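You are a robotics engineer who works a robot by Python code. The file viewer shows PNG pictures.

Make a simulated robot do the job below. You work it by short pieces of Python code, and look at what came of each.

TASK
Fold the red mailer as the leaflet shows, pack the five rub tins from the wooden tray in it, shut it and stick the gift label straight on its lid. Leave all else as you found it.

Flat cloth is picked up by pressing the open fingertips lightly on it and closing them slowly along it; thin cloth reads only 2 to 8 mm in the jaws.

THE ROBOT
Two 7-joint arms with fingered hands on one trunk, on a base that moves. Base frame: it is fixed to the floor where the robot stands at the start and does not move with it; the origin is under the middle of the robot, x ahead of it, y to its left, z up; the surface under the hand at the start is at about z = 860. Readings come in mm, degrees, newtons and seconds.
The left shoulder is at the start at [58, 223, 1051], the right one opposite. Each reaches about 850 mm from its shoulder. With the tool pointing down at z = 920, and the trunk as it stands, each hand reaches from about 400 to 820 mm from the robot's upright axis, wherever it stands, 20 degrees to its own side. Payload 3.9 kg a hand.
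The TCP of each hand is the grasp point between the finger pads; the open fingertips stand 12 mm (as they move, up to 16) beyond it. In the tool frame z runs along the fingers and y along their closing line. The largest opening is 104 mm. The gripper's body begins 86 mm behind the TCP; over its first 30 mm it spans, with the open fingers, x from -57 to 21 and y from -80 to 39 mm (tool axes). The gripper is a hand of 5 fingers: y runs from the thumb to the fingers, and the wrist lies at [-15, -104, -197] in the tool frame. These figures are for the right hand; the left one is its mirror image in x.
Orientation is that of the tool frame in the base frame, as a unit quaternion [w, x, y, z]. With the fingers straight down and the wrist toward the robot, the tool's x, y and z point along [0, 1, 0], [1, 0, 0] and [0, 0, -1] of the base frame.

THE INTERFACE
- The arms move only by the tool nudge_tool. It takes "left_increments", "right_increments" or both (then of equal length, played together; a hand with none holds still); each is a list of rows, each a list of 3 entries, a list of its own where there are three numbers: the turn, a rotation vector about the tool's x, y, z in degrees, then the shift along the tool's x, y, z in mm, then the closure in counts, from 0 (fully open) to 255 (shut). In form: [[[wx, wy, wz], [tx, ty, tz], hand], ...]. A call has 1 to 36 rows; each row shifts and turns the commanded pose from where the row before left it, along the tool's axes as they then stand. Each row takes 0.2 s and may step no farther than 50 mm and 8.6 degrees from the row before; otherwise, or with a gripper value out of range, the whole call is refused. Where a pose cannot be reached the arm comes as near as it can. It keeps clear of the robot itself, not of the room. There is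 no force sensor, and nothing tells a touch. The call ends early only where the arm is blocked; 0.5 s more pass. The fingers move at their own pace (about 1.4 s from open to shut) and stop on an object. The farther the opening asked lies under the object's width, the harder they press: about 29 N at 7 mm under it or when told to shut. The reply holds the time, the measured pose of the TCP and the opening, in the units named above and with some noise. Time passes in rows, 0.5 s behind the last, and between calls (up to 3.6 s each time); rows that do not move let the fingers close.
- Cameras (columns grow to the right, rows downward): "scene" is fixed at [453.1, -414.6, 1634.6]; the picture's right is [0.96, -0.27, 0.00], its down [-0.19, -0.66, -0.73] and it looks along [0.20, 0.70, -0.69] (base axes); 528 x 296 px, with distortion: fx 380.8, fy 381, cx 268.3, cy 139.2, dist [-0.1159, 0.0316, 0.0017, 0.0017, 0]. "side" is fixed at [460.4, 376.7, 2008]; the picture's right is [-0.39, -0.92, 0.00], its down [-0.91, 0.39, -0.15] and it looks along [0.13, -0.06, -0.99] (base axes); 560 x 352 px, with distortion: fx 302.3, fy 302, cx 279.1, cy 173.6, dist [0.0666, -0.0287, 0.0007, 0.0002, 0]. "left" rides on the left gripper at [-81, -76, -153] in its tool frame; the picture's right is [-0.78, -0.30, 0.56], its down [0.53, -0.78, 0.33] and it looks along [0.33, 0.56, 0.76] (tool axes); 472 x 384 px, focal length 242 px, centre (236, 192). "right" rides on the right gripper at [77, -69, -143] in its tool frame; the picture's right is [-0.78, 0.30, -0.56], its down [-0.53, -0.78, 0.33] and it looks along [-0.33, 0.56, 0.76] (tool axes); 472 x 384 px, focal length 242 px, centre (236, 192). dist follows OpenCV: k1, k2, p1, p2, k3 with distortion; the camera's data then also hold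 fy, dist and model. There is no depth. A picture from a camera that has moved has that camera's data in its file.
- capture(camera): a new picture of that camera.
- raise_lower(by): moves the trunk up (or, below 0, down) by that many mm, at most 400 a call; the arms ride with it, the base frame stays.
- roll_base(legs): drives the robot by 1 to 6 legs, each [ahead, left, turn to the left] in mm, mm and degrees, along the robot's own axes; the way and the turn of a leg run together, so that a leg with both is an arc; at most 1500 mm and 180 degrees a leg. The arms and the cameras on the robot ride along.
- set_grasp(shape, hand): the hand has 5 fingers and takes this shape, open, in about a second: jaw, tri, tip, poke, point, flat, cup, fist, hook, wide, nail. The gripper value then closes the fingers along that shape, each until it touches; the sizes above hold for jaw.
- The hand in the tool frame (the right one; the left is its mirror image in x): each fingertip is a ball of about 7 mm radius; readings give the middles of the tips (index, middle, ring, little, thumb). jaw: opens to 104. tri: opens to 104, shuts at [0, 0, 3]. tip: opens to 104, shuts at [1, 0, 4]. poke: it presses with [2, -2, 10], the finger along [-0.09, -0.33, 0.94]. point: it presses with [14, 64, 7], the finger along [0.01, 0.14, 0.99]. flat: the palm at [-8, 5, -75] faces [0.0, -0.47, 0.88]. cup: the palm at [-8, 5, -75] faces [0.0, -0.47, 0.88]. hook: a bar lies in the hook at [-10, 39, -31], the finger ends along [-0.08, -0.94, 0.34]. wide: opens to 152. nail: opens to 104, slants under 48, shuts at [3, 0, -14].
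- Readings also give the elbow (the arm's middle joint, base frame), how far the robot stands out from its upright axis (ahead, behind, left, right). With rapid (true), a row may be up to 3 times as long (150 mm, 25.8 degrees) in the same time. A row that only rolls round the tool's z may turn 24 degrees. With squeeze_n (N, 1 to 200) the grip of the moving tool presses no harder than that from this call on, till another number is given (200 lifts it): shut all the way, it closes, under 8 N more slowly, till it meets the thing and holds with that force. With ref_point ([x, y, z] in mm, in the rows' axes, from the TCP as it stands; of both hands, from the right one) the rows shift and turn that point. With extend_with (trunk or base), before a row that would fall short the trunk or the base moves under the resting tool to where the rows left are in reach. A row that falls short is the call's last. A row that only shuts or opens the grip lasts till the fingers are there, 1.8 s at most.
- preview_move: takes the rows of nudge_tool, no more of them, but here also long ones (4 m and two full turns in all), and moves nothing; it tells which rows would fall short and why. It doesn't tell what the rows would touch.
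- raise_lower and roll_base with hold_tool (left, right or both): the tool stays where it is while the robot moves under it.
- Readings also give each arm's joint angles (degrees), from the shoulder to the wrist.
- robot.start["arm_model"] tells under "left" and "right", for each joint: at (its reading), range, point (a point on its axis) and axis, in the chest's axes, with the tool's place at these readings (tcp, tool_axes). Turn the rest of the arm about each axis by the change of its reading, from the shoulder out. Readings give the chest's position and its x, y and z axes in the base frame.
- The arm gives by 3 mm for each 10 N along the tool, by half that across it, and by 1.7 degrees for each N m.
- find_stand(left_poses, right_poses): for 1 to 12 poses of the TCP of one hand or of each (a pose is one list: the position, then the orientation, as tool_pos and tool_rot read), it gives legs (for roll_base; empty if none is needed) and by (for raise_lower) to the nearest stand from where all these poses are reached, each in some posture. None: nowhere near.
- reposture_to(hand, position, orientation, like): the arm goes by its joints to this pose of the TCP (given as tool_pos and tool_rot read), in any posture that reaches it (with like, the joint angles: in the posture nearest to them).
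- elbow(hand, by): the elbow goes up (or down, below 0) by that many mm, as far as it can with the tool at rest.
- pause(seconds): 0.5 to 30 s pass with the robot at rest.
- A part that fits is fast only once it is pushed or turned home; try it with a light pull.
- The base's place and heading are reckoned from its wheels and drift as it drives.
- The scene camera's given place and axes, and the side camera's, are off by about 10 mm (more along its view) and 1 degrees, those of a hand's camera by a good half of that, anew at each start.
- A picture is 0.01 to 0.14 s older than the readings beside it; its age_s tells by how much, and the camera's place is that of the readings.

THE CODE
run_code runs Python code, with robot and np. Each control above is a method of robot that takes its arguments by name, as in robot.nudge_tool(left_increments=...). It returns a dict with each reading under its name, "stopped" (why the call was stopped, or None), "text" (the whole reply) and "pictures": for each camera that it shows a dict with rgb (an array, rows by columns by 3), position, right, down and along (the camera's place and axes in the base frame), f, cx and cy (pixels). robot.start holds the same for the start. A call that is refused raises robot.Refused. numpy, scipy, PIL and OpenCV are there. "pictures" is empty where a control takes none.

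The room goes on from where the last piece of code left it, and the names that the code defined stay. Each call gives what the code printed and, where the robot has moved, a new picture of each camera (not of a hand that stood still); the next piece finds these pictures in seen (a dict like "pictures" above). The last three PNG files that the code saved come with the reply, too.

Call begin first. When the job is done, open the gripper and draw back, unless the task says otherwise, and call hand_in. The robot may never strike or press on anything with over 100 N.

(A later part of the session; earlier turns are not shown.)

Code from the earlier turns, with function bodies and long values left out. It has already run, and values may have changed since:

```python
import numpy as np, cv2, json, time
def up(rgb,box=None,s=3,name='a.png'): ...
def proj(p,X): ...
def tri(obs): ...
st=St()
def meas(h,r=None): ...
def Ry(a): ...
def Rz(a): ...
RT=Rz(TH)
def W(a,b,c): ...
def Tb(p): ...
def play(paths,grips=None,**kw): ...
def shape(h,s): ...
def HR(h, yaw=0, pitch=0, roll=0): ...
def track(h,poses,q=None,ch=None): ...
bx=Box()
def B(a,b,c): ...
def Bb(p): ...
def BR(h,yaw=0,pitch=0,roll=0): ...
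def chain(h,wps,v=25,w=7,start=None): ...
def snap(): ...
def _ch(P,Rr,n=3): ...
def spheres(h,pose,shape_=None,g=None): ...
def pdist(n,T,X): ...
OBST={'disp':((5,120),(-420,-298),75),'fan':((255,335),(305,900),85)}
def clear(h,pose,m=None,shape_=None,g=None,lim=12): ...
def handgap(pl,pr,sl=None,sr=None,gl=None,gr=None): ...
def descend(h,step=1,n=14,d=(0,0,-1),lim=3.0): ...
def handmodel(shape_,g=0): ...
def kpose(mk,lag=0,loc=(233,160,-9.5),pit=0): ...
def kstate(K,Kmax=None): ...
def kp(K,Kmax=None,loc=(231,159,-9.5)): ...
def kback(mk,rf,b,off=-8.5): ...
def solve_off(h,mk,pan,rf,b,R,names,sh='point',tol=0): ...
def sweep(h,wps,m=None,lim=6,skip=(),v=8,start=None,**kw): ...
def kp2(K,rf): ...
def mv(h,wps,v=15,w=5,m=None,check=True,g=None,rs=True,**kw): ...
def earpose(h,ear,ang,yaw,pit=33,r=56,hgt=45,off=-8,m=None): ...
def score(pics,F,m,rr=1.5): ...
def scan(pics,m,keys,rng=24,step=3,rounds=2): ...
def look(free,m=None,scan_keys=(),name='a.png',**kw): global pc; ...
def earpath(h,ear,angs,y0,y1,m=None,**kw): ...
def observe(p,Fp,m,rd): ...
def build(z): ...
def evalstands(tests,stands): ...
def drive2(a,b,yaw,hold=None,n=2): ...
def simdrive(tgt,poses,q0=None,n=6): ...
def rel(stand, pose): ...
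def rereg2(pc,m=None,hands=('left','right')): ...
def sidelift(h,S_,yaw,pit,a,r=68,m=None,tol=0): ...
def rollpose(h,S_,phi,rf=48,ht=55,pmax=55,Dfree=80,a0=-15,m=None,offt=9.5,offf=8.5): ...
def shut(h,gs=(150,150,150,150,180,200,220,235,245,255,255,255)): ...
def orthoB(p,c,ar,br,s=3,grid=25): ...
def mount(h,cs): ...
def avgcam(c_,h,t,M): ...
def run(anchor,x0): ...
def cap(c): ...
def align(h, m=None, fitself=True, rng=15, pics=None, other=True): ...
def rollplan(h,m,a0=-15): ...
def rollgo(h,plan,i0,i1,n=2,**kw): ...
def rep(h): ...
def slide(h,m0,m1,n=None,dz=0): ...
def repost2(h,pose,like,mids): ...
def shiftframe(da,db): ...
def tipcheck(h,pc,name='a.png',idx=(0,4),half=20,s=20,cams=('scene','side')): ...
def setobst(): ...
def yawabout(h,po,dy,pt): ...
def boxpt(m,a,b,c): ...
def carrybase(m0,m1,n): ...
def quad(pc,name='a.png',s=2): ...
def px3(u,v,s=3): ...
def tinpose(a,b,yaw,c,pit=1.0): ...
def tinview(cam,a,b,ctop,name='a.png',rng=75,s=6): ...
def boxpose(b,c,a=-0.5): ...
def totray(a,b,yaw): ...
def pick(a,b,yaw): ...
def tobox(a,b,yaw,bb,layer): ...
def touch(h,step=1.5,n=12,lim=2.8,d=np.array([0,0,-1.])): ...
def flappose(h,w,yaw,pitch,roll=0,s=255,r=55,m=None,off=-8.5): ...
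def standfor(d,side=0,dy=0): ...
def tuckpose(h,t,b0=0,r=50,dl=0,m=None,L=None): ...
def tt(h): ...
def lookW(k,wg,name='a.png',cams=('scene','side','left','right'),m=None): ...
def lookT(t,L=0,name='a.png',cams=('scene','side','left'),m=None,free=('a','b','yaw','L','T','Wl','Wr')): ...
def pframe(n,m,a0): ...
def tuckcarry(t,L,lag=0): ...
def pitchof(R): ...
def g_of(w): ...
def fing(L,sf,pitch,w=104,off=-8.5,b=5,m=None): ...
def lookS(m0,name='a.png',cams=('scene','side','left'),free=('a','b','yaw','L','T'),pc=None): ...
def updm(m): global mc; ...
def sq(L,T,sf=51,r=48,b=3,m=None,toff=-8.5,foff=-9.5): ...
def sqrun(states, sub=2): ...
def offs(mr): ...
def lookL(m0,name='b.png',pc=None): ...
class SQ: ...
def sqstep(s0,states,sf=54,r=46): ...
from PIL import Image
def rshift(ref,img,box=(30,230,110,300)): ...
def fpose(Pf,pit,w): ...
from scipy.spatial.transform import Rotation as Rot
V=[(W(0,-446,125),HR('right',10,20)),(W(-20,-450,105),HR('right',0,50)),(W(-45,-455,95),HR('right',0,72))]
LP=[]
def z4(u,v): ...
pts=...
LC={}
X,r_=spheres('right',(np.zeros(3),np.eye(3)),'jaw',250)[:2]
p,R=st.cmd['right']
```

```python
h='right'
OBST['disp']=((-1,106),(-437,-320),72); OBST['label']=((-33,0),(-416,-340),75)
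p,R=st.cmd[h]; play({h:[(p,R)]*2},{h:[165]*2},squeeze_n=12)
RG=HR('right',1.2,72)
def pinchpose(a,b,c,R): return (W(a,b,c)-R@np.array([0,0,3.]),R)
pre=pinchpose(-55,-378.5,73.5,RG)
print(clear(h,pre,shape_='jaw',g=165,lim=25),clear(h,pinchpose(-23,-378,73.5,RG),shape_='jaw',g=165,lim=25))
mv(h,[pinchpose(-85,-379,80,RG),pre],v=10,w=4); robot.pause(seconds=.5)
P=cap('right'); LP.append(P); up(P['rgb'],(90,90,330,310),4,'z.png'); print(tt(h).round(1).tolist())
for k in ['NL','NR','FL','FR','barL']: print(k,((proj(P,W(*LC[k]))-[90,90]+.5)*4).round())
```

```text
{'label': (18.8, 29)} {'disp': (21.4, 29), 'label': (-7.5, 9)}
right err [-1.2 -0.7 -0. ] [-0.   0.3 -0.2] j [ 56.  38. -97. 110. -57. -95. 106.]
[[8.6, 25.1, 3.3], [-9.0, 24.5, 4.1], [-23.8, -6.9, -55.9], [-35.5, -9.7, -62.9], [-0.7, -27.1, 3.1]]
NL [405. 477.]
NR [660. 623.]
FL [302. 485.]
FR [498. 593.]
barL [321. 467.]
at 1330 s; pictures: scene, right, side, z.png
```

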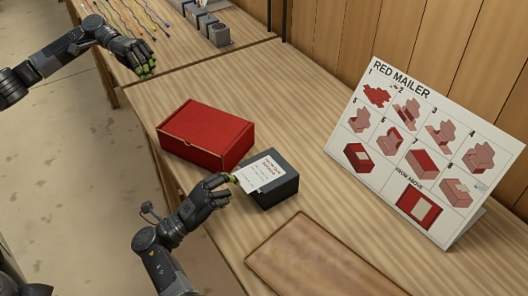

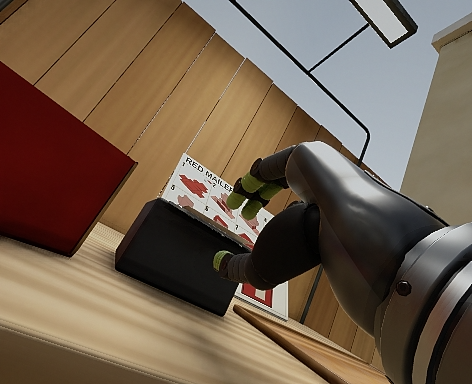

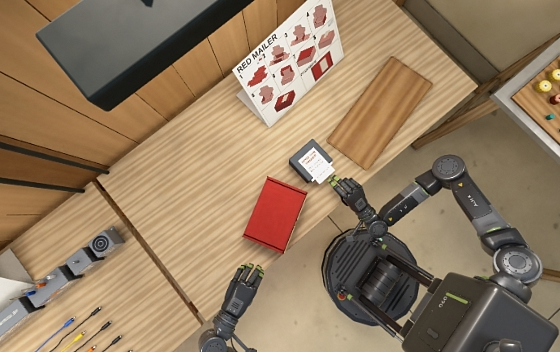

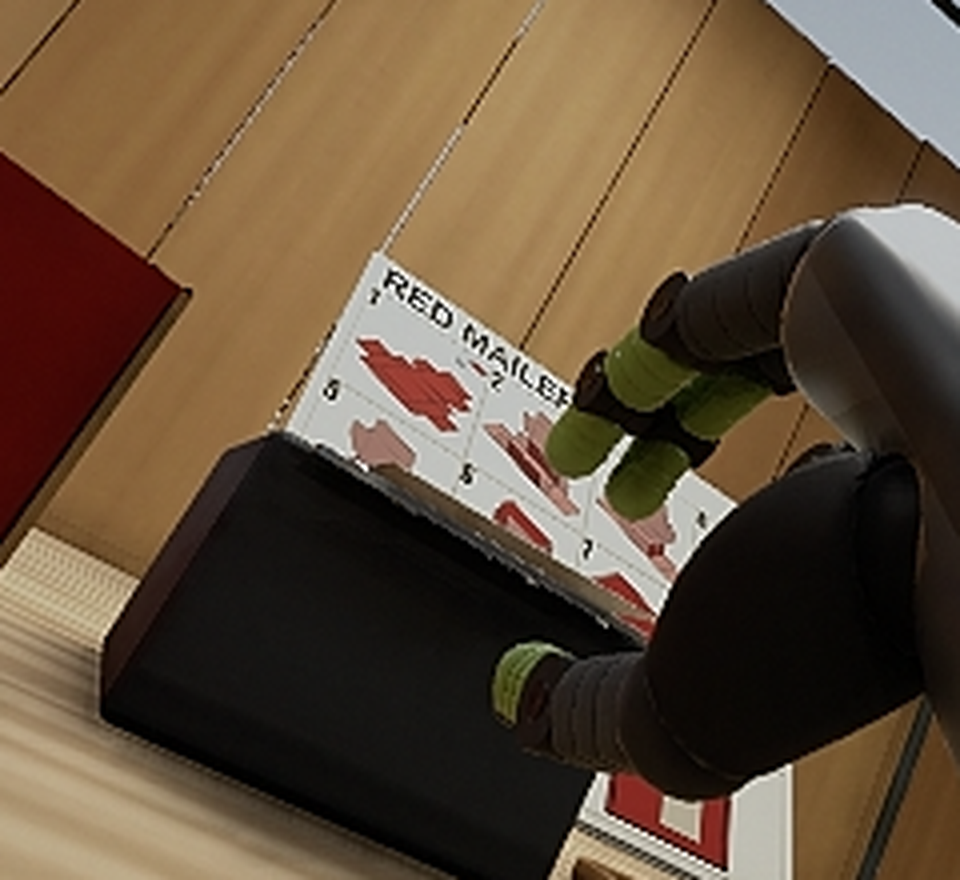

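```python
for yaw,pit,pos in [(65,40,(0,-10,150)),(60,45,(10,-10,150)),(70,35,(0,0,150))]:
    po=(B(*pos),BR('left',yaw,pit)); P_=chain('left',[po],v=20,w=5); wst,mm,q=track('left',P_)
    print(yaw,pit,pos,round(wst,1),round(mm),np.round(q),sweep('left',[po],lim=35),handgap(po,st.cmd['right']),Tb(po[0]+po[1]@np.array([-81,-76,-153.])).round())
po=(B(0,-10,150),BR('left',65,40))
mv('left',[po],v=20,w=5); robot.pause(seconds=.5)
PL=cap('left'); uv=proj(PL,W(-30,-378,74)); print(uv); u,v_=int(uv[0]),int(uv[1])
up(PL['rgb'],(u-70,v_-60,u+70,v_+60),8,'z.png')
```

```text
65 40 (0, -10, 150) 0.1 36 [ 50.  23. -30.  89.  69. -46. -23.] {} 201.6 [-186. -125.  220.]
60 45 (10, -10, 150) 0.1 37 [ 46.  21. -27.  91.  63. -40. -21.] {} 195.6 [-183. -133.  206.]
70 35 (0, 0, 150) 0.1 36 [ 54.  25. -32.  85.  77. -52. -29.] {} 208.6 [-182. -106.  234.]
left err [-0.8 -0.3 -1.1] [-0.3  0.1 -0.2] j [ 76.  41. -76.  89.  89. -16. -12.]
[424.3 141.3]
at 1333 s; pictures: scene, left, side, z.png
```

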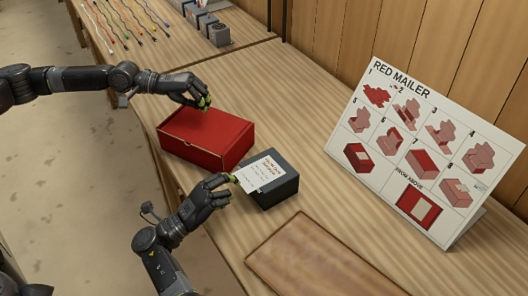

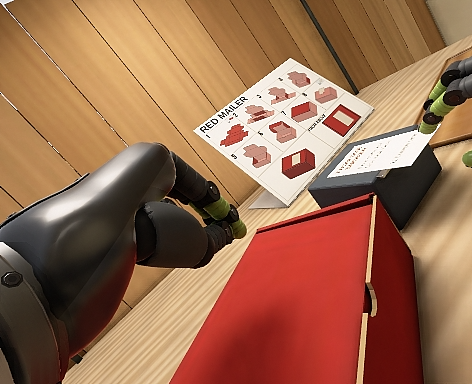

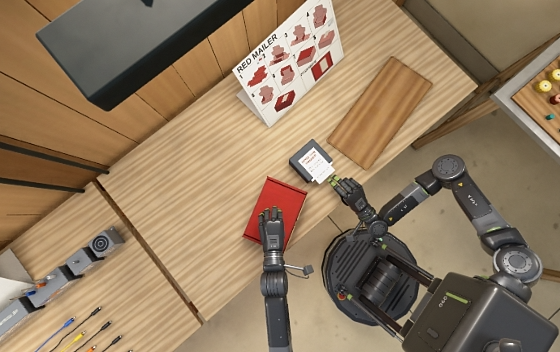

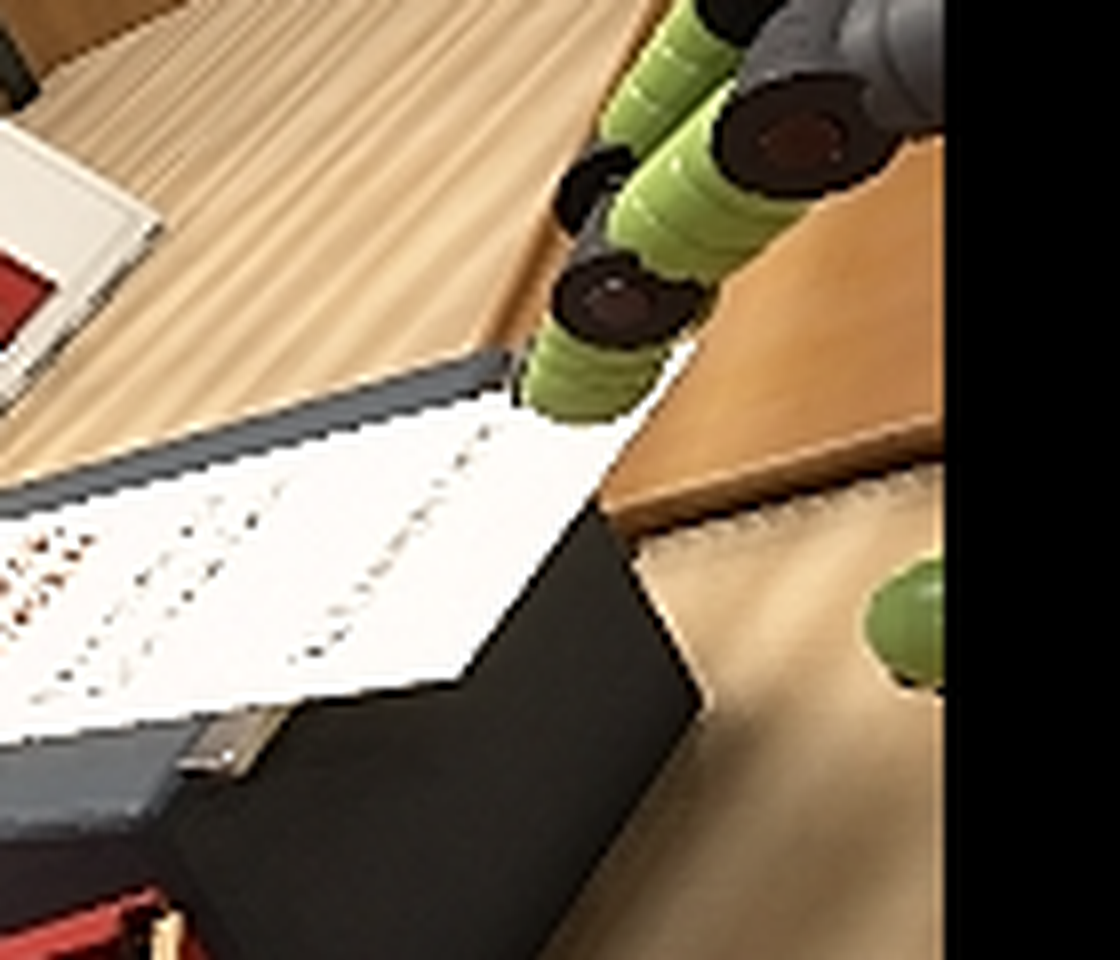

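```python
def zz(X): return ((proj(PL,X)-[u-70,v_-60]+.5)*8).round()
for k in ['NL','NR','barL','dNL']: print(k,zz(W(*LC[k]) if k!='NR' else W(-32,-416,74)))
T_=np.array(st.last['right_fingertips']); print([Tb(t).round(1).tolist() for t in T_]); print('index',zz(T_[0]),'mid',zz(T_[1]),'thumb',zz(T_[4]))
```

```text
NL [473. 643.]
NR [706. 322.]
barL [246. 751.]
dNL [169. 784.]
[[-570.2, -354.1, -856.7], [-587.1, -349.3, -855.9], [-610.7, -374.8, -915.9], [-622.7, -373.9, -922.9], [-594.8, -401.0, -856.9]]
index [nan nan] mid [nan nan] thumb [nan nan]
at 1333 s; pictures: none, as the robot has not moved
```

```python
pm,Rm=meas('right'); T_=[pm+Rm@t for t in tt('right')]
print([Tb(t).round(1).tolist() for t in T_]); print('index',zz(T_[0]),'mid',zz(T_[1]),'thumb',zz(T_[4]))
```

```text
[[-48.0, -370.3, 96.5], [-47.0, -387.9, 95.7], [-113.5, -404.1, 84.6], [-120.7, -416.0, 84.2], [-64.3, -379.8, 47.0]]
index [620. 340.] mid [677. 268.] thumb [987. 593.]
at 1333 s; pictures: none, as the robot has not moved
```

```python
h='right'
mv(h,[pinchpose(-25,-378.3,74.5,RG)],v=6,w=3)
p,R=st.cmd[h]; play({h:[(p,R)]*3},{h:[195,215,215]}); robot.pause(seconds=.5)
PL=cap('left'); up(PL['rgb'],(u-80,v_-50,u+48,v_+60),8,'z.png')
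P=cap('right'); up(P['rgb'],(140,140,300,290),6,'b.png'); print(tt(h).round(1).tolist())
```

```text
right err [ 0.  -0.9 -1.9] [-0.1  0.4 -0.1] j [ 58.  38. -96. 105. -55. -92. 108.]
[[9.3, 14.4, 4.3], [-8.8, 15.1, 3.9], [-25.2, -7.0, -55.5], [-36.5, -8.4, -61.6], [-0.5, -14.2, 3.5]]
at 1337 s; pictures: scene, right, side, z.png, b.png
```

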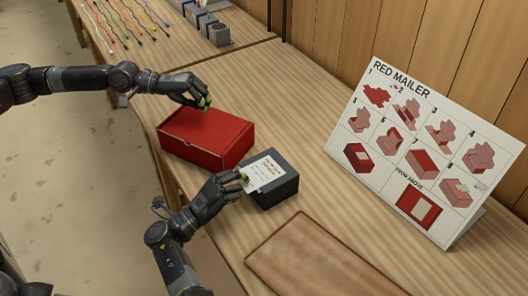

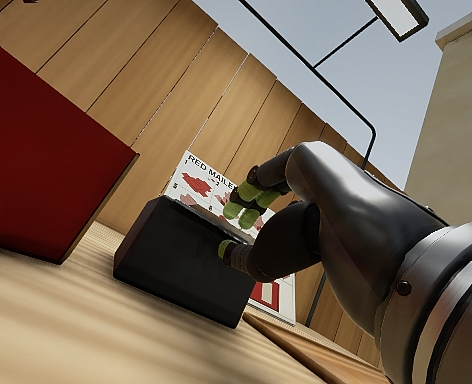

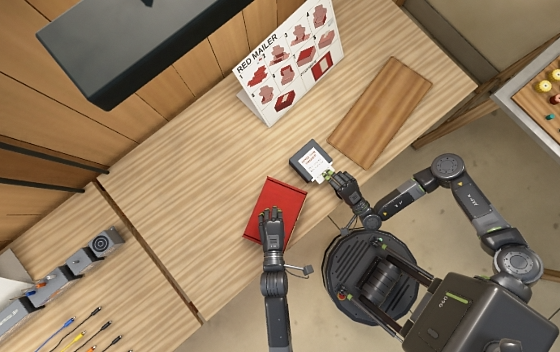

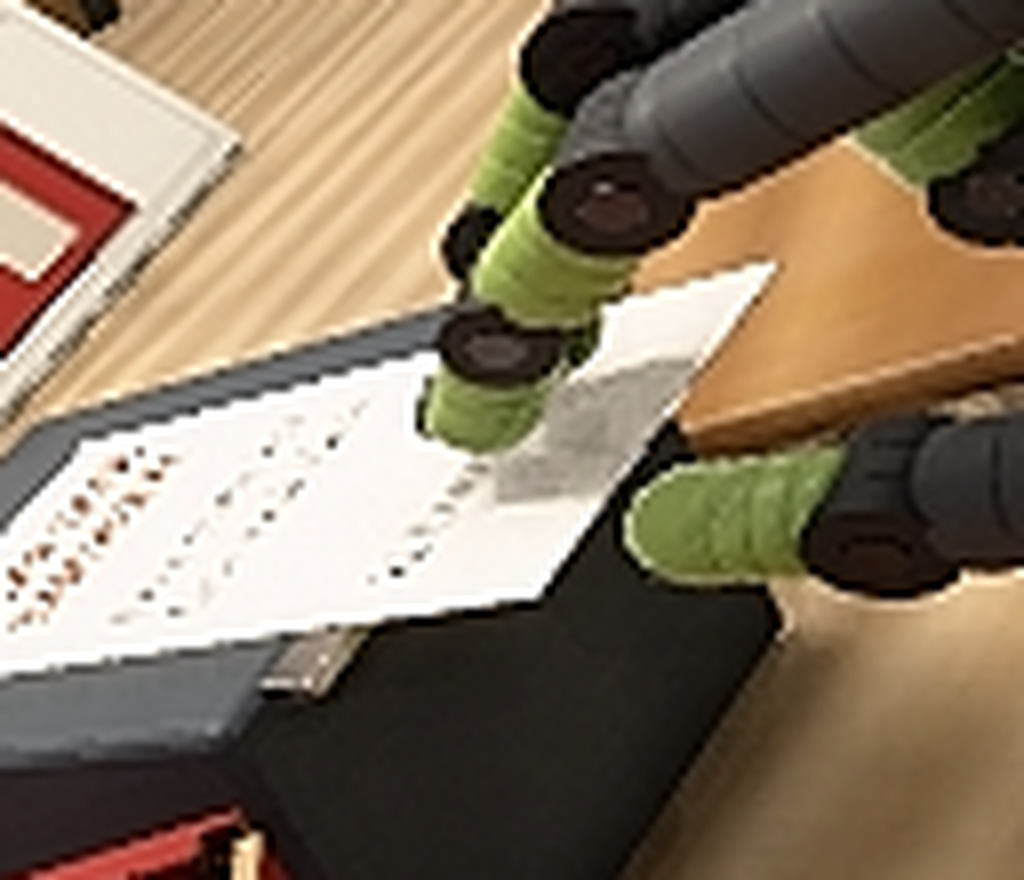

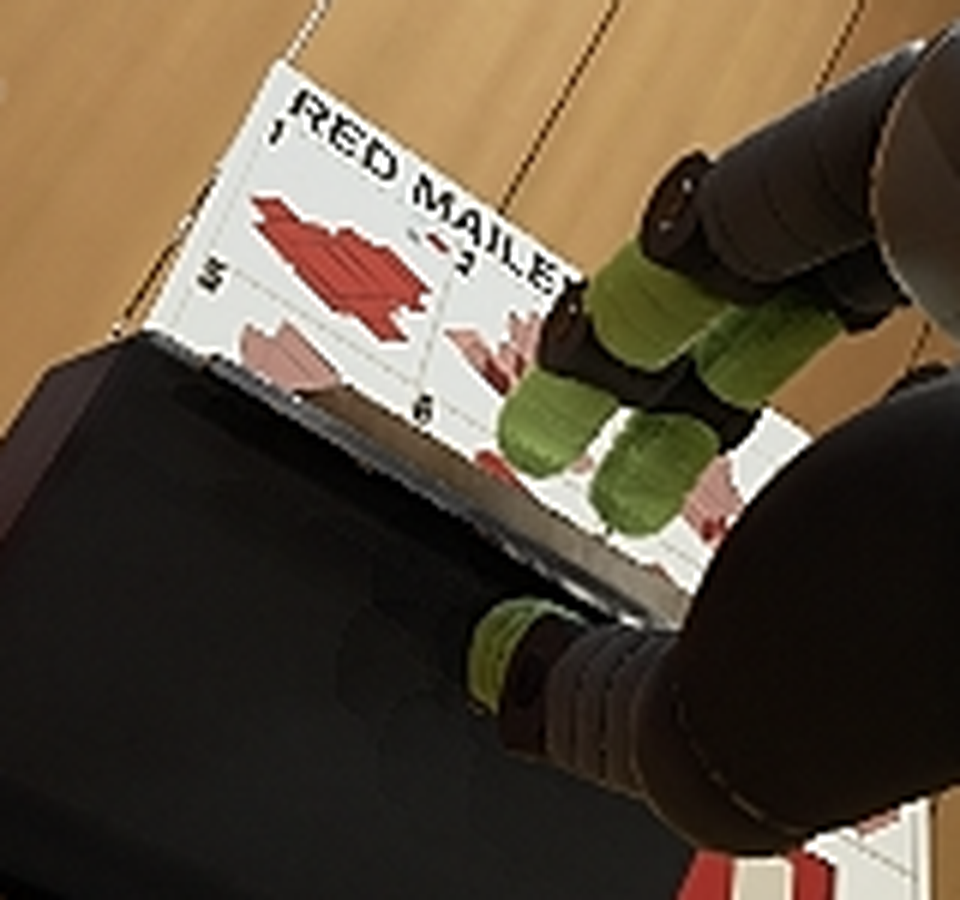

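```python
def zz(X): return ((proj(PL,X)-[u-80,v_-50]+.5)*8).round()
pm,Rm=meas('right'); T_=[pm+Rm@t for t in tt('right')]
print([Tb(t).round(1).tolist() for t in T_]); print('index',zz(T_[0]),'thumb',zz(T_[4]),'NL',zz(W(*LC['NL'])),'NR',zz(W(-32,-416,74)))
print('thumb+5a',zz(T_[4]+RT@[5,0,0]),'thumb+5c',zz(T_[4]+[0,0,5]))
mv(h,[pinchpose(-21,-378.3,75,RG)],v=4,w=3); robot.pause(seconds=.5)
PL=cap('left'); up(PL['rgb'],(u-80,v_-50,u+48,v_+60),8,'z.png')
```

```text
[[-20.2, -369.7, 85.8], [-20.0, -387.8, 86.6], [-82.9, -405.6, 84.2], [-88.9, -417.1, 84.8], [-29.7, -379.7, 58.9]]
index [501. 389.] thumb [699. 490.] NL [553. 564.] NR [786. 243.]
thumb+5a [658. 497.] thumb+5c [683. 461.]
right err [ 0.7 -1.1  0.3] [-0.   0.3 -0.3] j [ 58.  38. -96. 104. -54. -91. 109.]
at 1338 s; pictures: scene, right, side, z.png
```

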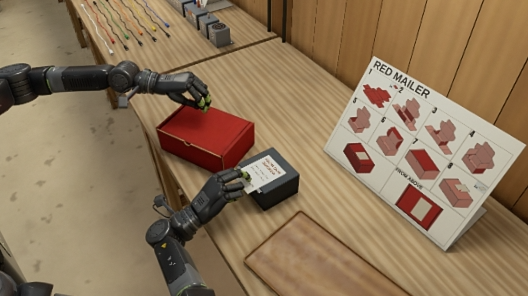

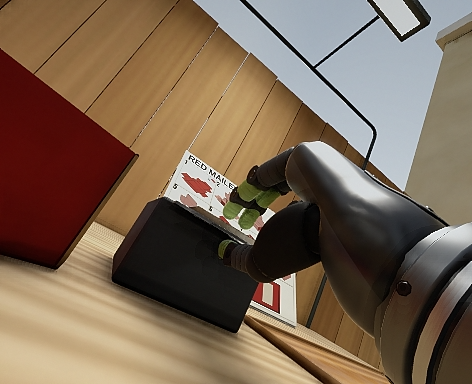

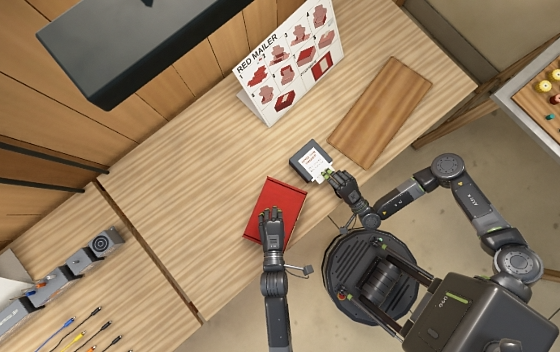

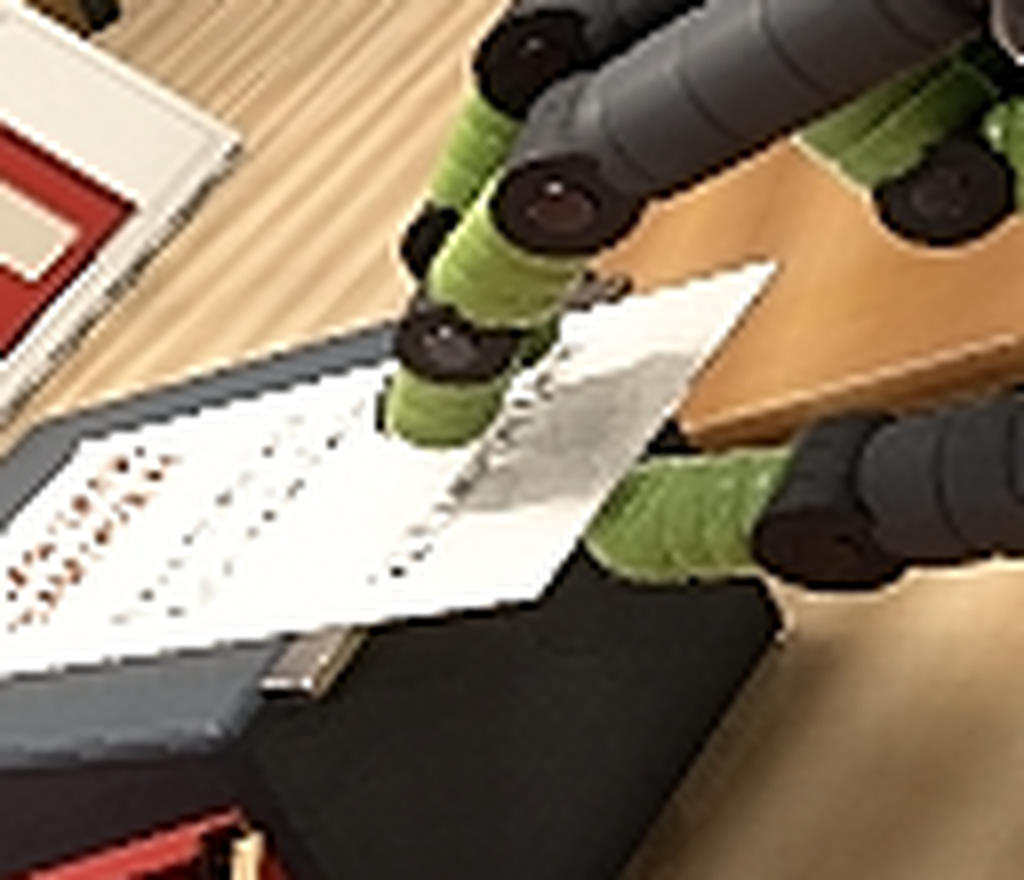

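```python
p,R=st.cmd[h]; play({h:[(p,R)]*4},{h:[230,242,255,255]},squeeze_n=10); robot.pause(seconds=.5); rep(h); print(tt(h).round(1).tolist())
PL=cap('left'); up(PL['rgb'],(u-100,v_-50,u+48,v_+60),7,'z.png')
P=cap('right'); up(P['rgb'],(140,140,300,290),6,'b.png')
```

```text
right err [-0.4 -1.5  0.3] w 4.1 tips [[-103.2, -197.4, 79.7], [-110.6, -213.5, 79.6], [-110.4, -202.5, 69.0]]
[[8.3, 6.7, 2.8], [-9.4, 6.8, 3.2], [-23.1, -7.2, -62.1], [-36.4, -8.1, -67.7], [0.5, -4.8, 2.1]]
at 1341 s; pictures: scene, right, side, z.png, b.png
```

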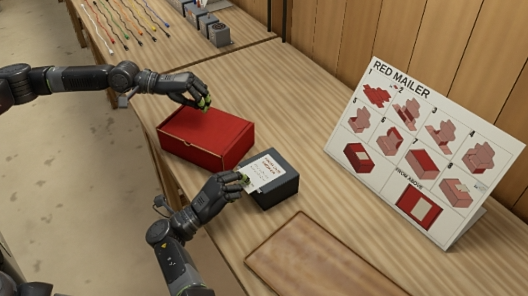

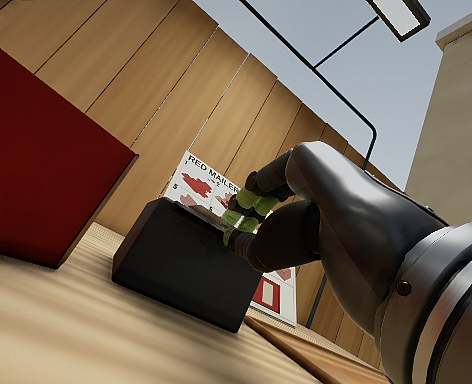

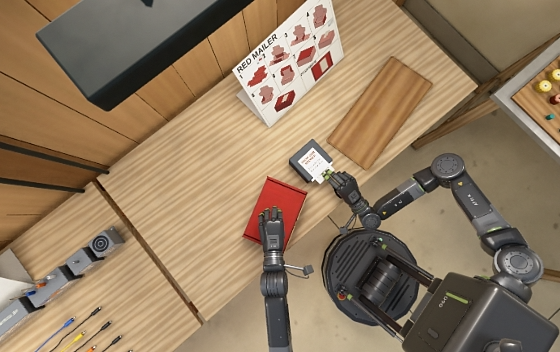

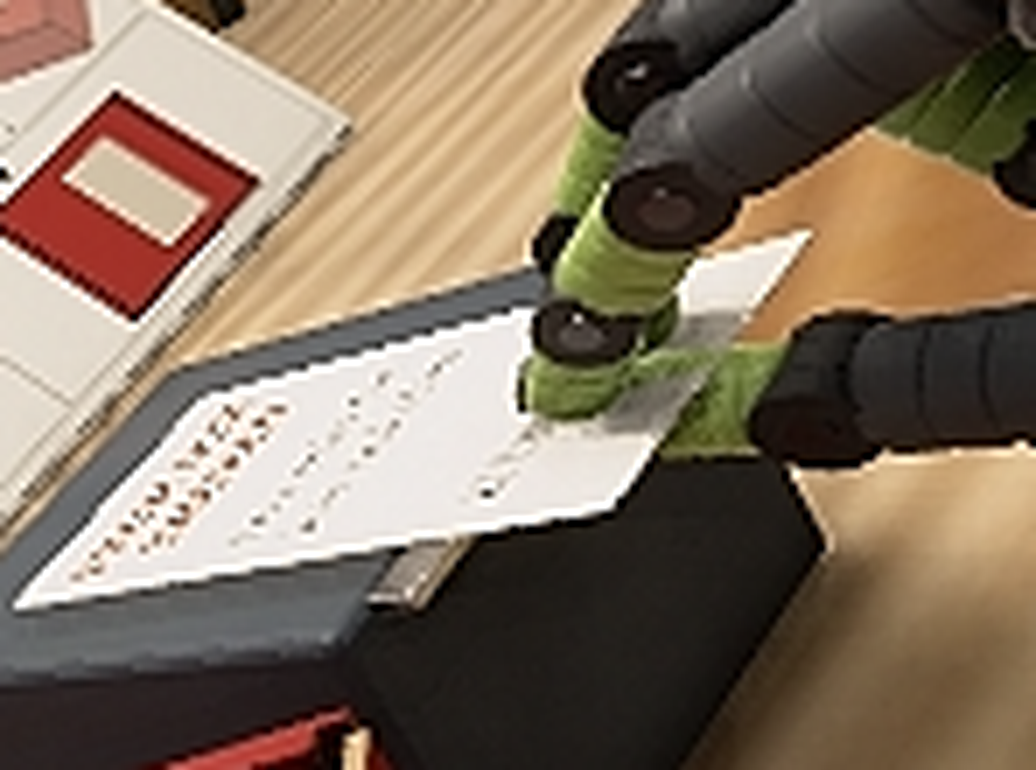

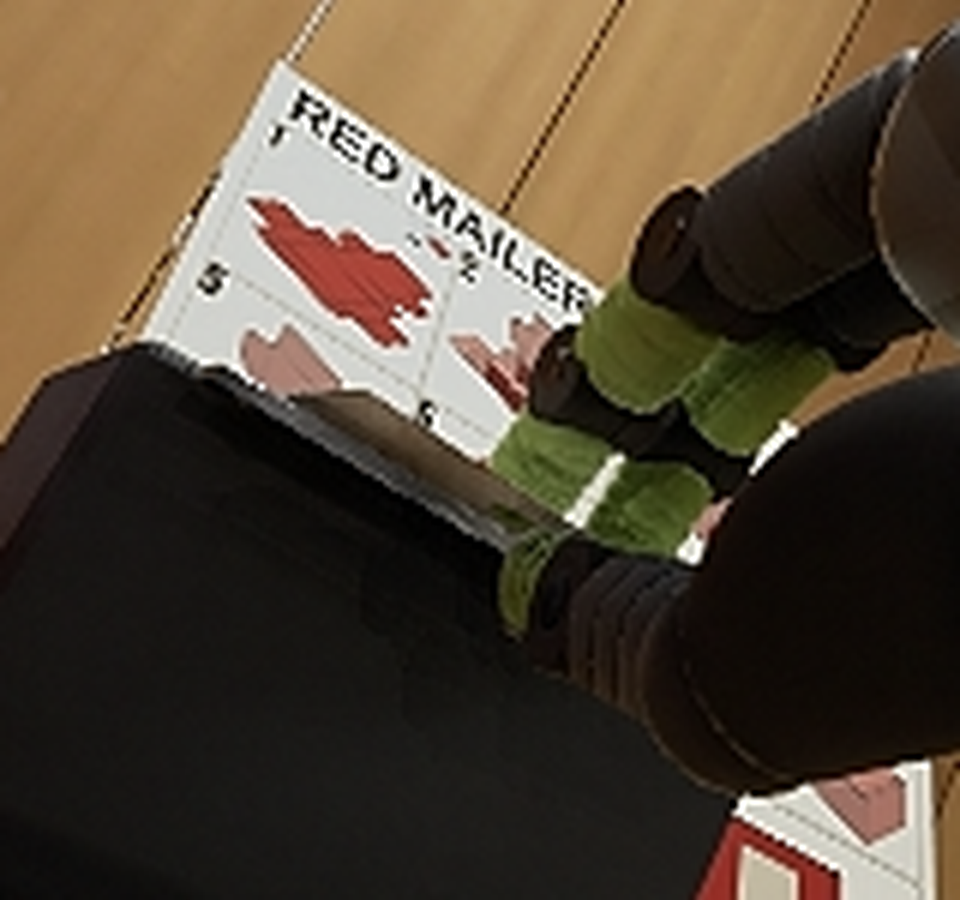

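```python
ims=[]
for a_,c_ in [(-22,80),(-25,88)]:
    mv(h,[pinchpose(a_,-378.3,c_,RG)],v=2,w=3,rs=False); robot.pause(seconds=.5); print(tt(h).round(1).tolist())
    ims.append(cap('left')['rgb'][v_-60:v_+70,u-120:u+48])
Image.fromarray(np.vstack(ims)).resize((168*6,260*6),Image.LANCZOS).save('z.png')
```

```text
right err [-0.9  1.2  0.1] [-0.1  0.2 -0.2] j [ 58.  38. -95. 105. -54. -91. 108.]
[[8.3, 6.7, 2.8], [-10.2, 5.6, 4.2], [-24.9, -4.0, -65.9], [-37.1, -5.9, -70.6], [0.5, -4.8, 2.1]]
right err [-0.9  0.4  0.1] [0.1 0.3 0. ] j [ 58.  39. -95. 107. -54. -91. 107.]
[[8.3, 6.7, 2.8], [-9.0, 6.5, 2.9], [-24.9, -4.0, -65.9], [-37.1, -5.9, -70.6], [0.5, -4.8, 2.1]]
at 1345 s; pictures: scene, right, side, z.png
```

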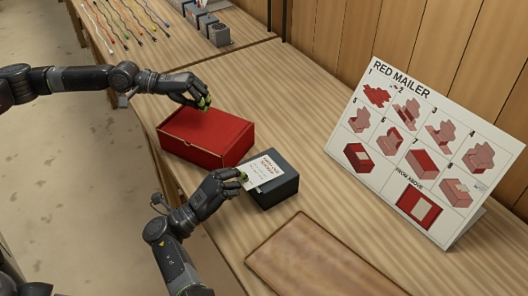

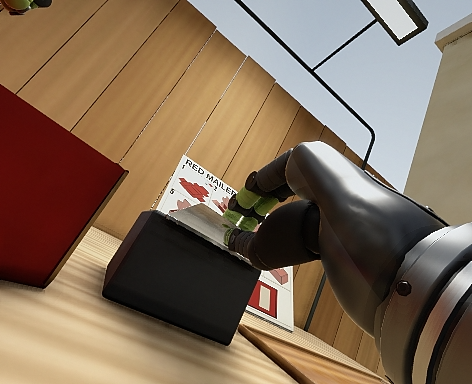

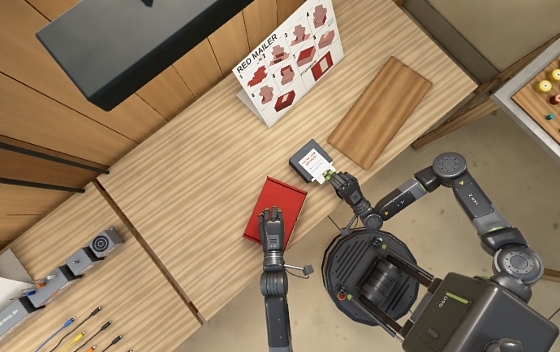

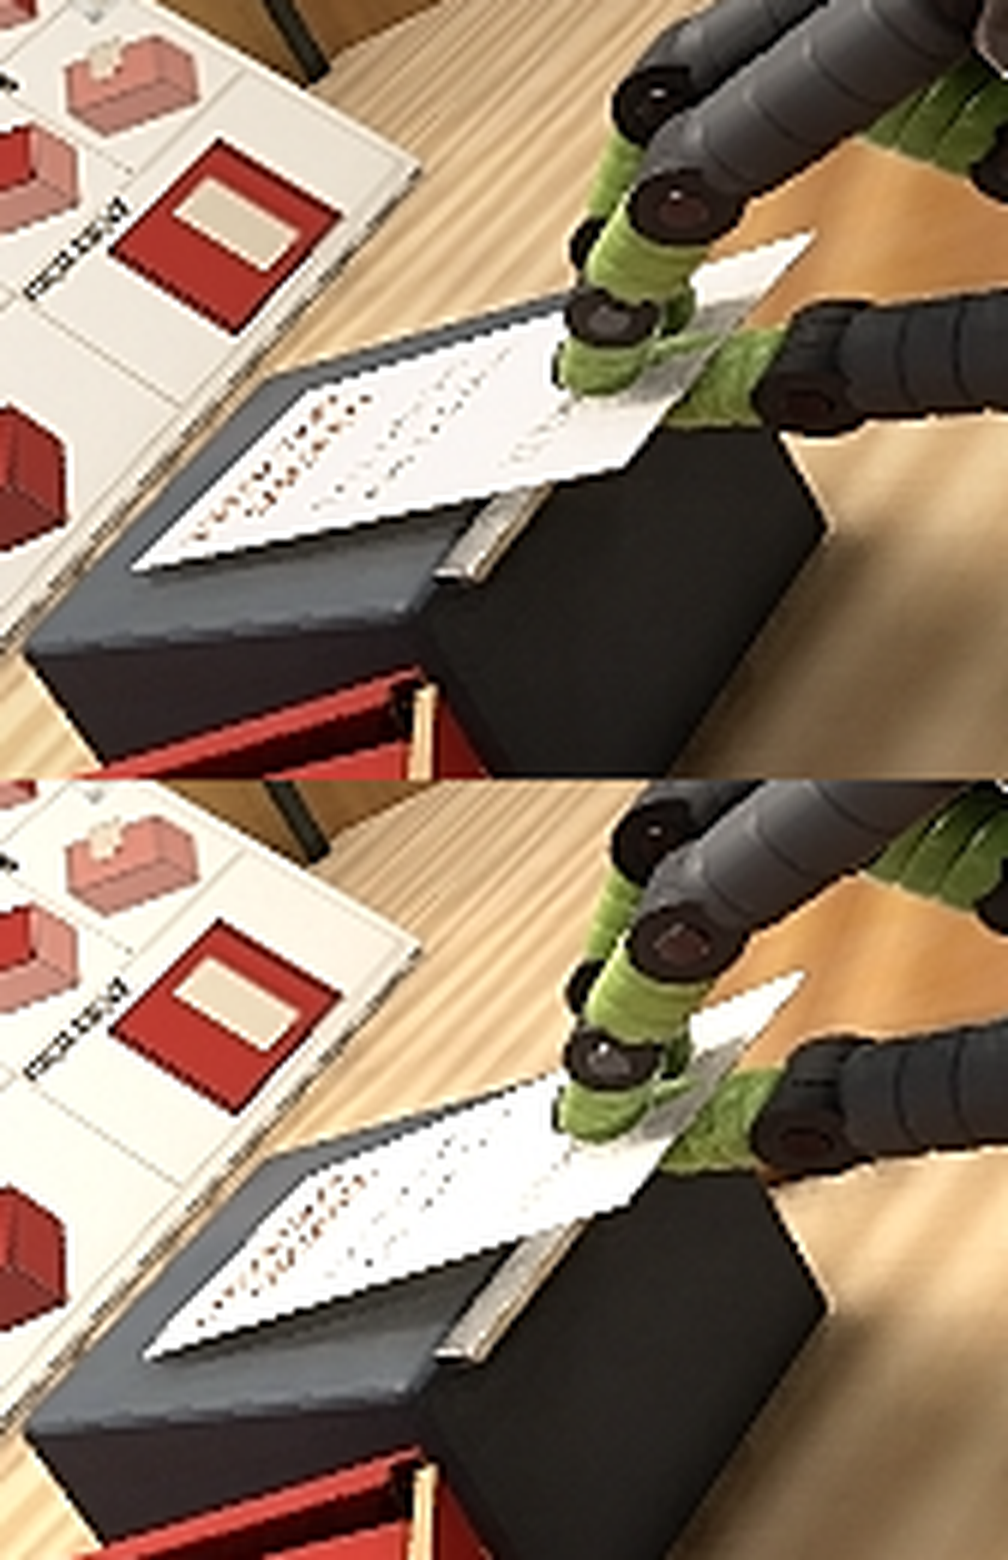

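```python
ims=[]
for a_,c_ in [(-24,105),(-22,125),(-22,145)]:
    mv(h,[pinchpose(a_,-378.3,c_,RG)],v=4,w=3,rs=False); robot.pause(seconds=.5); print(tt(h).round(1).tolist())
    ims.append(cap('left')['rgb'][v_-100:v_+60,u-130:u+48])
Image.fromarray(np.hstack(ims)).resize((178*3*3,160*3),Image.LANCZOS).save('z.png')
```

```text
right err [-0.4  0.3 -0.2] [ 0.   0.3 -0.3] j [ 60.  40. -94. 109. -52. -91. 104.]
[[8.3, 6.7, 2.8], [-9.0, 6.5, 2.9], [-24.9, -4.0, -65.9], [-37.1, -5.9, -70.6], [0.5, -4.8, 2.1]]
right err [-1.2  0.9 -0. ] [-0.1  0.4 -0.1] j [ 62.  40. -93. 112. -50. -91. 103.]
[[8.3, 6.7, 2.8], [-9.0, 5.5, 2.4], [-24.9, -4.0, -65.9], [-37.1, -5.9, -70.6], [0.5, -4.8, 2.1]]
right err [ 0.4  1.4 -0.1] [-0.1 -0.1  0. ] j [ 63.  41. -92. 114. -49. -90. 100.]
[[8.3, 6.7, 2.8], [-9.0, 5.5, 2.4], [-24.9, -4.0, -65.9], [-37.1, -5.9, -70.6], [0.5, -4.8, 2.1]]
at 1350 s; pictures: scene, right, side, z.png
```

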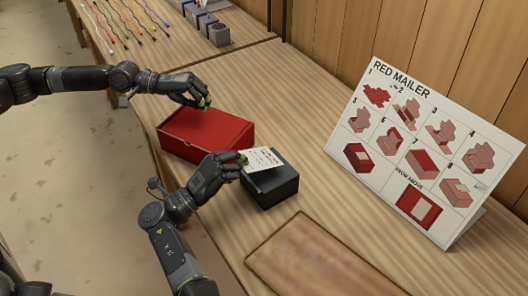

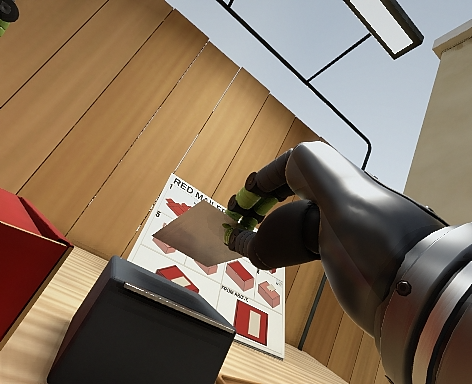

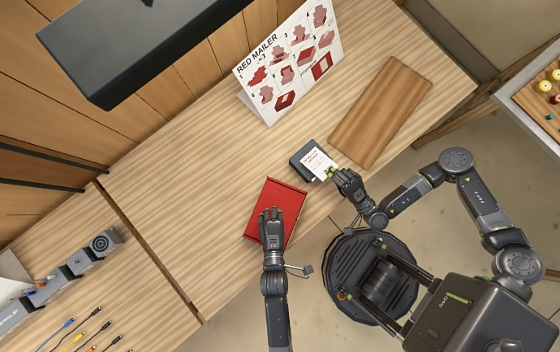

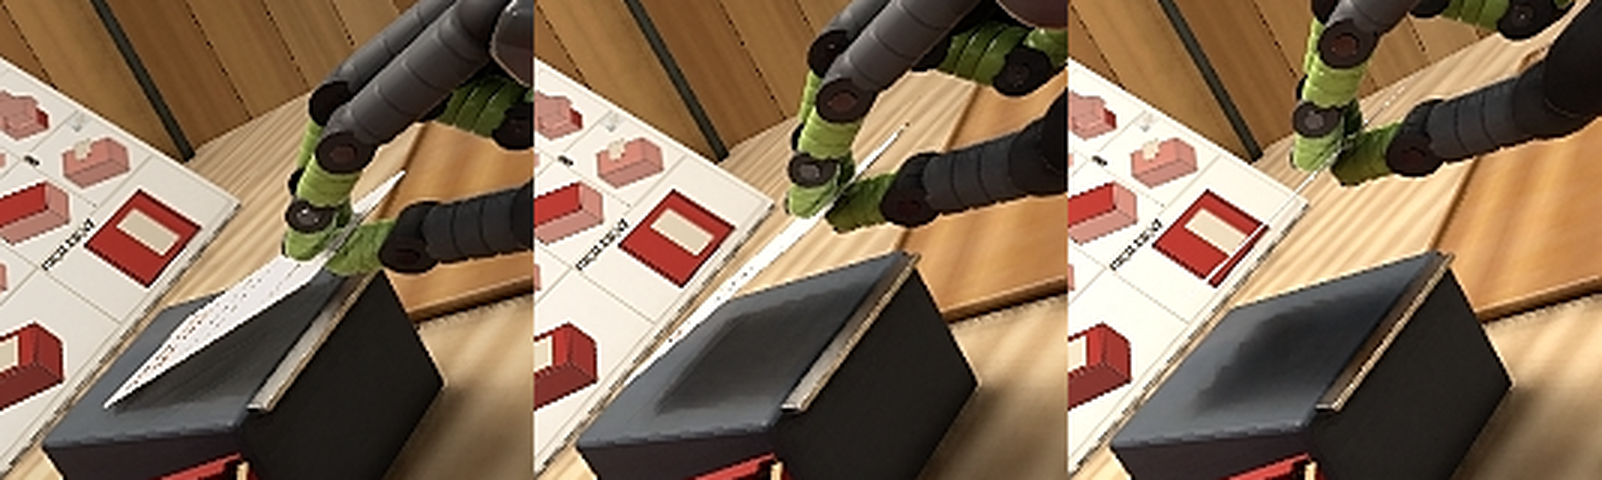

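```python
pcs=snap(); PM=meas('right')
up(pcs['right']['rgb'],(140,180,270,290),9,'z.png'); up(pcs['scene']['rgb'],(220,130,310,200),12,'b.png')
```

```text
at 1350 s; pictures: z.png, b.png
```

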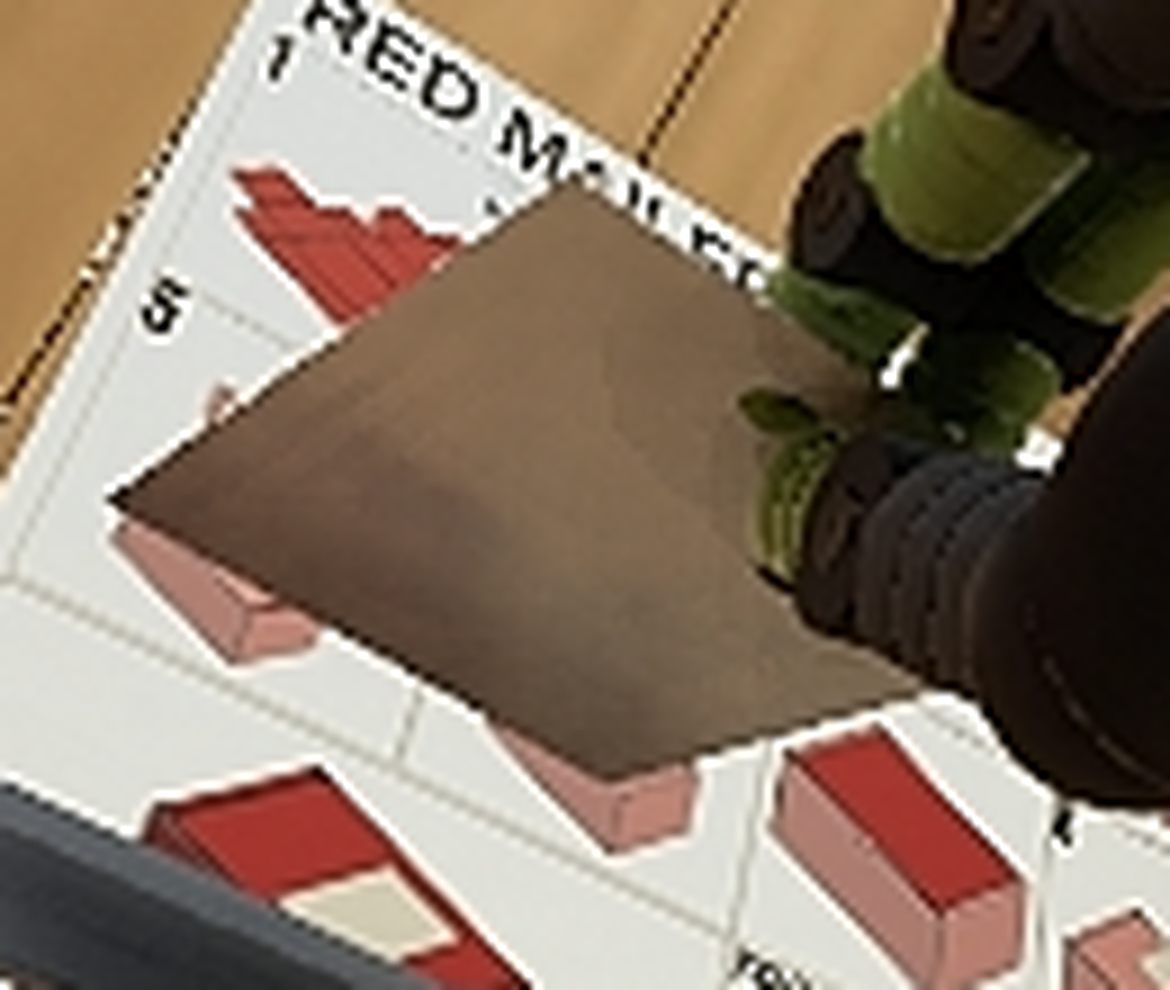

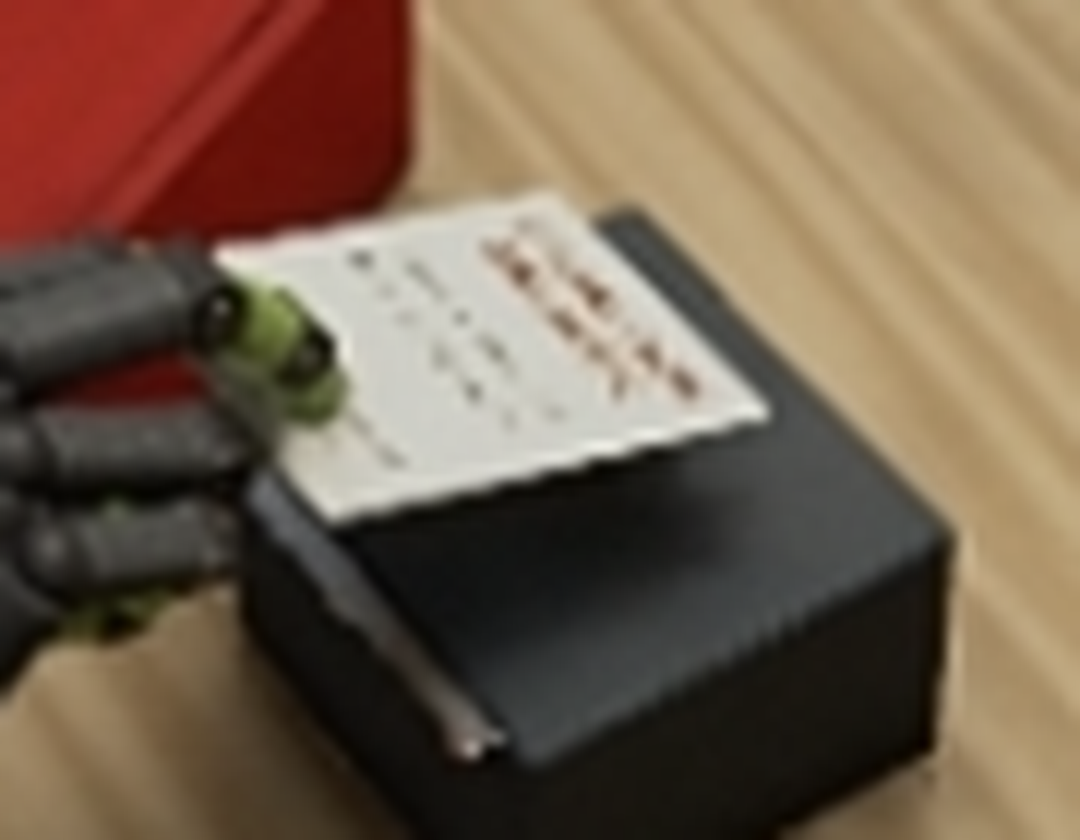

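```python
from scipy.optimize import least_squares
LL,LW=114.,75.
def labT(x):
    # label frame in tool: origin near-edge centre; axes u (length), v (left), n (up)
    R_=Rot.from_rotvec(np.radians(x[3:6])).as_matrix()@np.array([[0,1,0],[0,0,1],[1,0,0.]])
    return np.array(x[:3]),R_
def labC(x,pose):
    o,R_=labT(x); p,R=pose
    return {k:p+R@(o+R_@np.array(q)) for k,q in dict(NL=(0,LW/2,0),NR=(0,-LW/2,0),FL=(LL,LW/2,0),FR=(LL,-LW/2,0)).items()}
def z9(u,v): return np.array([140+(u+.5)/9-.5,180+(v+.5)/9-.5])
Pr=pcs['right']
def dl(pt,A,B_):
    d=B_-A; n=np.array([-d[1],d[0]])/np.linalg.norm(d); return (pt-A)@n
def resid(x):
    C={k:proj(Pr,X) for k,X in labC(x,PM).items()}
    r=list(C['NL']-z9(577,180))+list(C['FL']-z9(104,498))+list(C['FR']-z9(611,783))
    r+=[dl(z9(920,690),C['FR'],C['NR']),dl(z9(760,302),C['NL'],C['NR']),dl(z9(880,383),C['NL'],C['NR'])]
    o,R_=labT(x); r.append((np.array([0,0.8,2.5])-o)@R_[:,2]*.5)
    return np.array(r)
s=least_squares(resid,[0,0,-10,0,0,0]); XL=s.x; print(XL.round(1),s.fun.round(2))
for k,X in labC(XL,PM).items(): print(k,Tb(X).round(1),((proj(pcs['scene'],X)-[220,130]+.5)*12).round())
```

```text
[-1.2  2.8 -7.5  2.   1.5  0.5] [-0.2  0.  -0.4  0.   0.2 -0.6 -0.9  0.   0.2 -0.8]
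NL [ -31.9 -341.1  151.3] [159. 279.]
NR [ -28.7 -416.   150.2] [380. 528.]
FL [  75.1 -335.9  112.4] [615. 190.]
FR [  78.4 -410.8  111.3] [840. 415.]
at 1350 s; pictures: none, as the robot has not moved
```

```python
mv('left',[(B(40,30,175),BR('left',60,25))],v=15,w=5)
shape('left','poke'); print(tt('left').round(1).tolist(), st.grip)
def labpose(a_far,b,c_far,tilt,yaw=0,x=None,roll=0):
    # right-hand pose that puts the label's far-edge centre at B(a_far,b,c_far), sloping down by tilt
    o,R_=labT(XL if x is None else x); Rl=bx.R@Rz(yaw)@Ry(tilt)@Rot.from_euler('x',roll,degrees=True).as_matrix()
    R=Rl@R_.T; return (B(a_far,b,c_far)-R@(o+R_@[LL,0,0]),R)
po=labpose(54,-19,105,20); print(Bb(po[0]).round(1),pitchof(po[1]),{k:Bb(X).round(1).tolist() for k,X in labC(XL,po).items()})
wps=[(W(-40,-350,155),HR('right',10,72)),po]
print(track('right',chain('right',wps,v=12,w=4)),sweep('right',wps,lim=25),handgap(po,st.cmd['left'],'jaw','jaw',255,255) , handgap(st.cmd['left'],po,'jaw','jaw',255,255))
pe=labpose(57,-19,82,20); print(Bb(pe[0]).round(1),clear('right',pe,shape_='jaw',g=250,lim=30))
```

```text
left err [-0.3 -0.6  0.3] [ 0.1  0.2 -0.3] j [ 87.  39. -77.  81.  90. -36.  -7.]
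left poke [[-1.3, 5.1, 4.0], [9.2, -2.7, -43.9], [25.1, -7.1, -52.2], [37.8, -8.7, -55.0], [-10.7, -0.7, -37.6]] 0.1
[[-1.3, 5.1, 4.0], [9.2, -2.7, -43.9], [25.1, -7.1, -52.2], [37.8, -8.7, -55.0], [-10.7, -0.7, -37.6]] {'left': 0, 'right': 255}
[-46.9 -18.  139. ] 72.03014037308819 {'NL': [-53.1, 18.5, 144.0], 'NR': [-53.1, -56.5, 144.0], 'FL': [54.0, 18.5, 105.0], 'FR': [54.0, -56.5, 105.0]}
(np.float64(0.03687770057624516), 27.46246540838331, array([ 34.5,  13.8, -54.3, 100.4, -65.4, -42.4,  84.6])) {} 50.7 76.9
[-43.9 -18.  116. ] {'F': (15.7, 5), 'L': (22.4, 9), 'T': (22.7, 5)}
at 1353 s; pictures: scene, left, side
```

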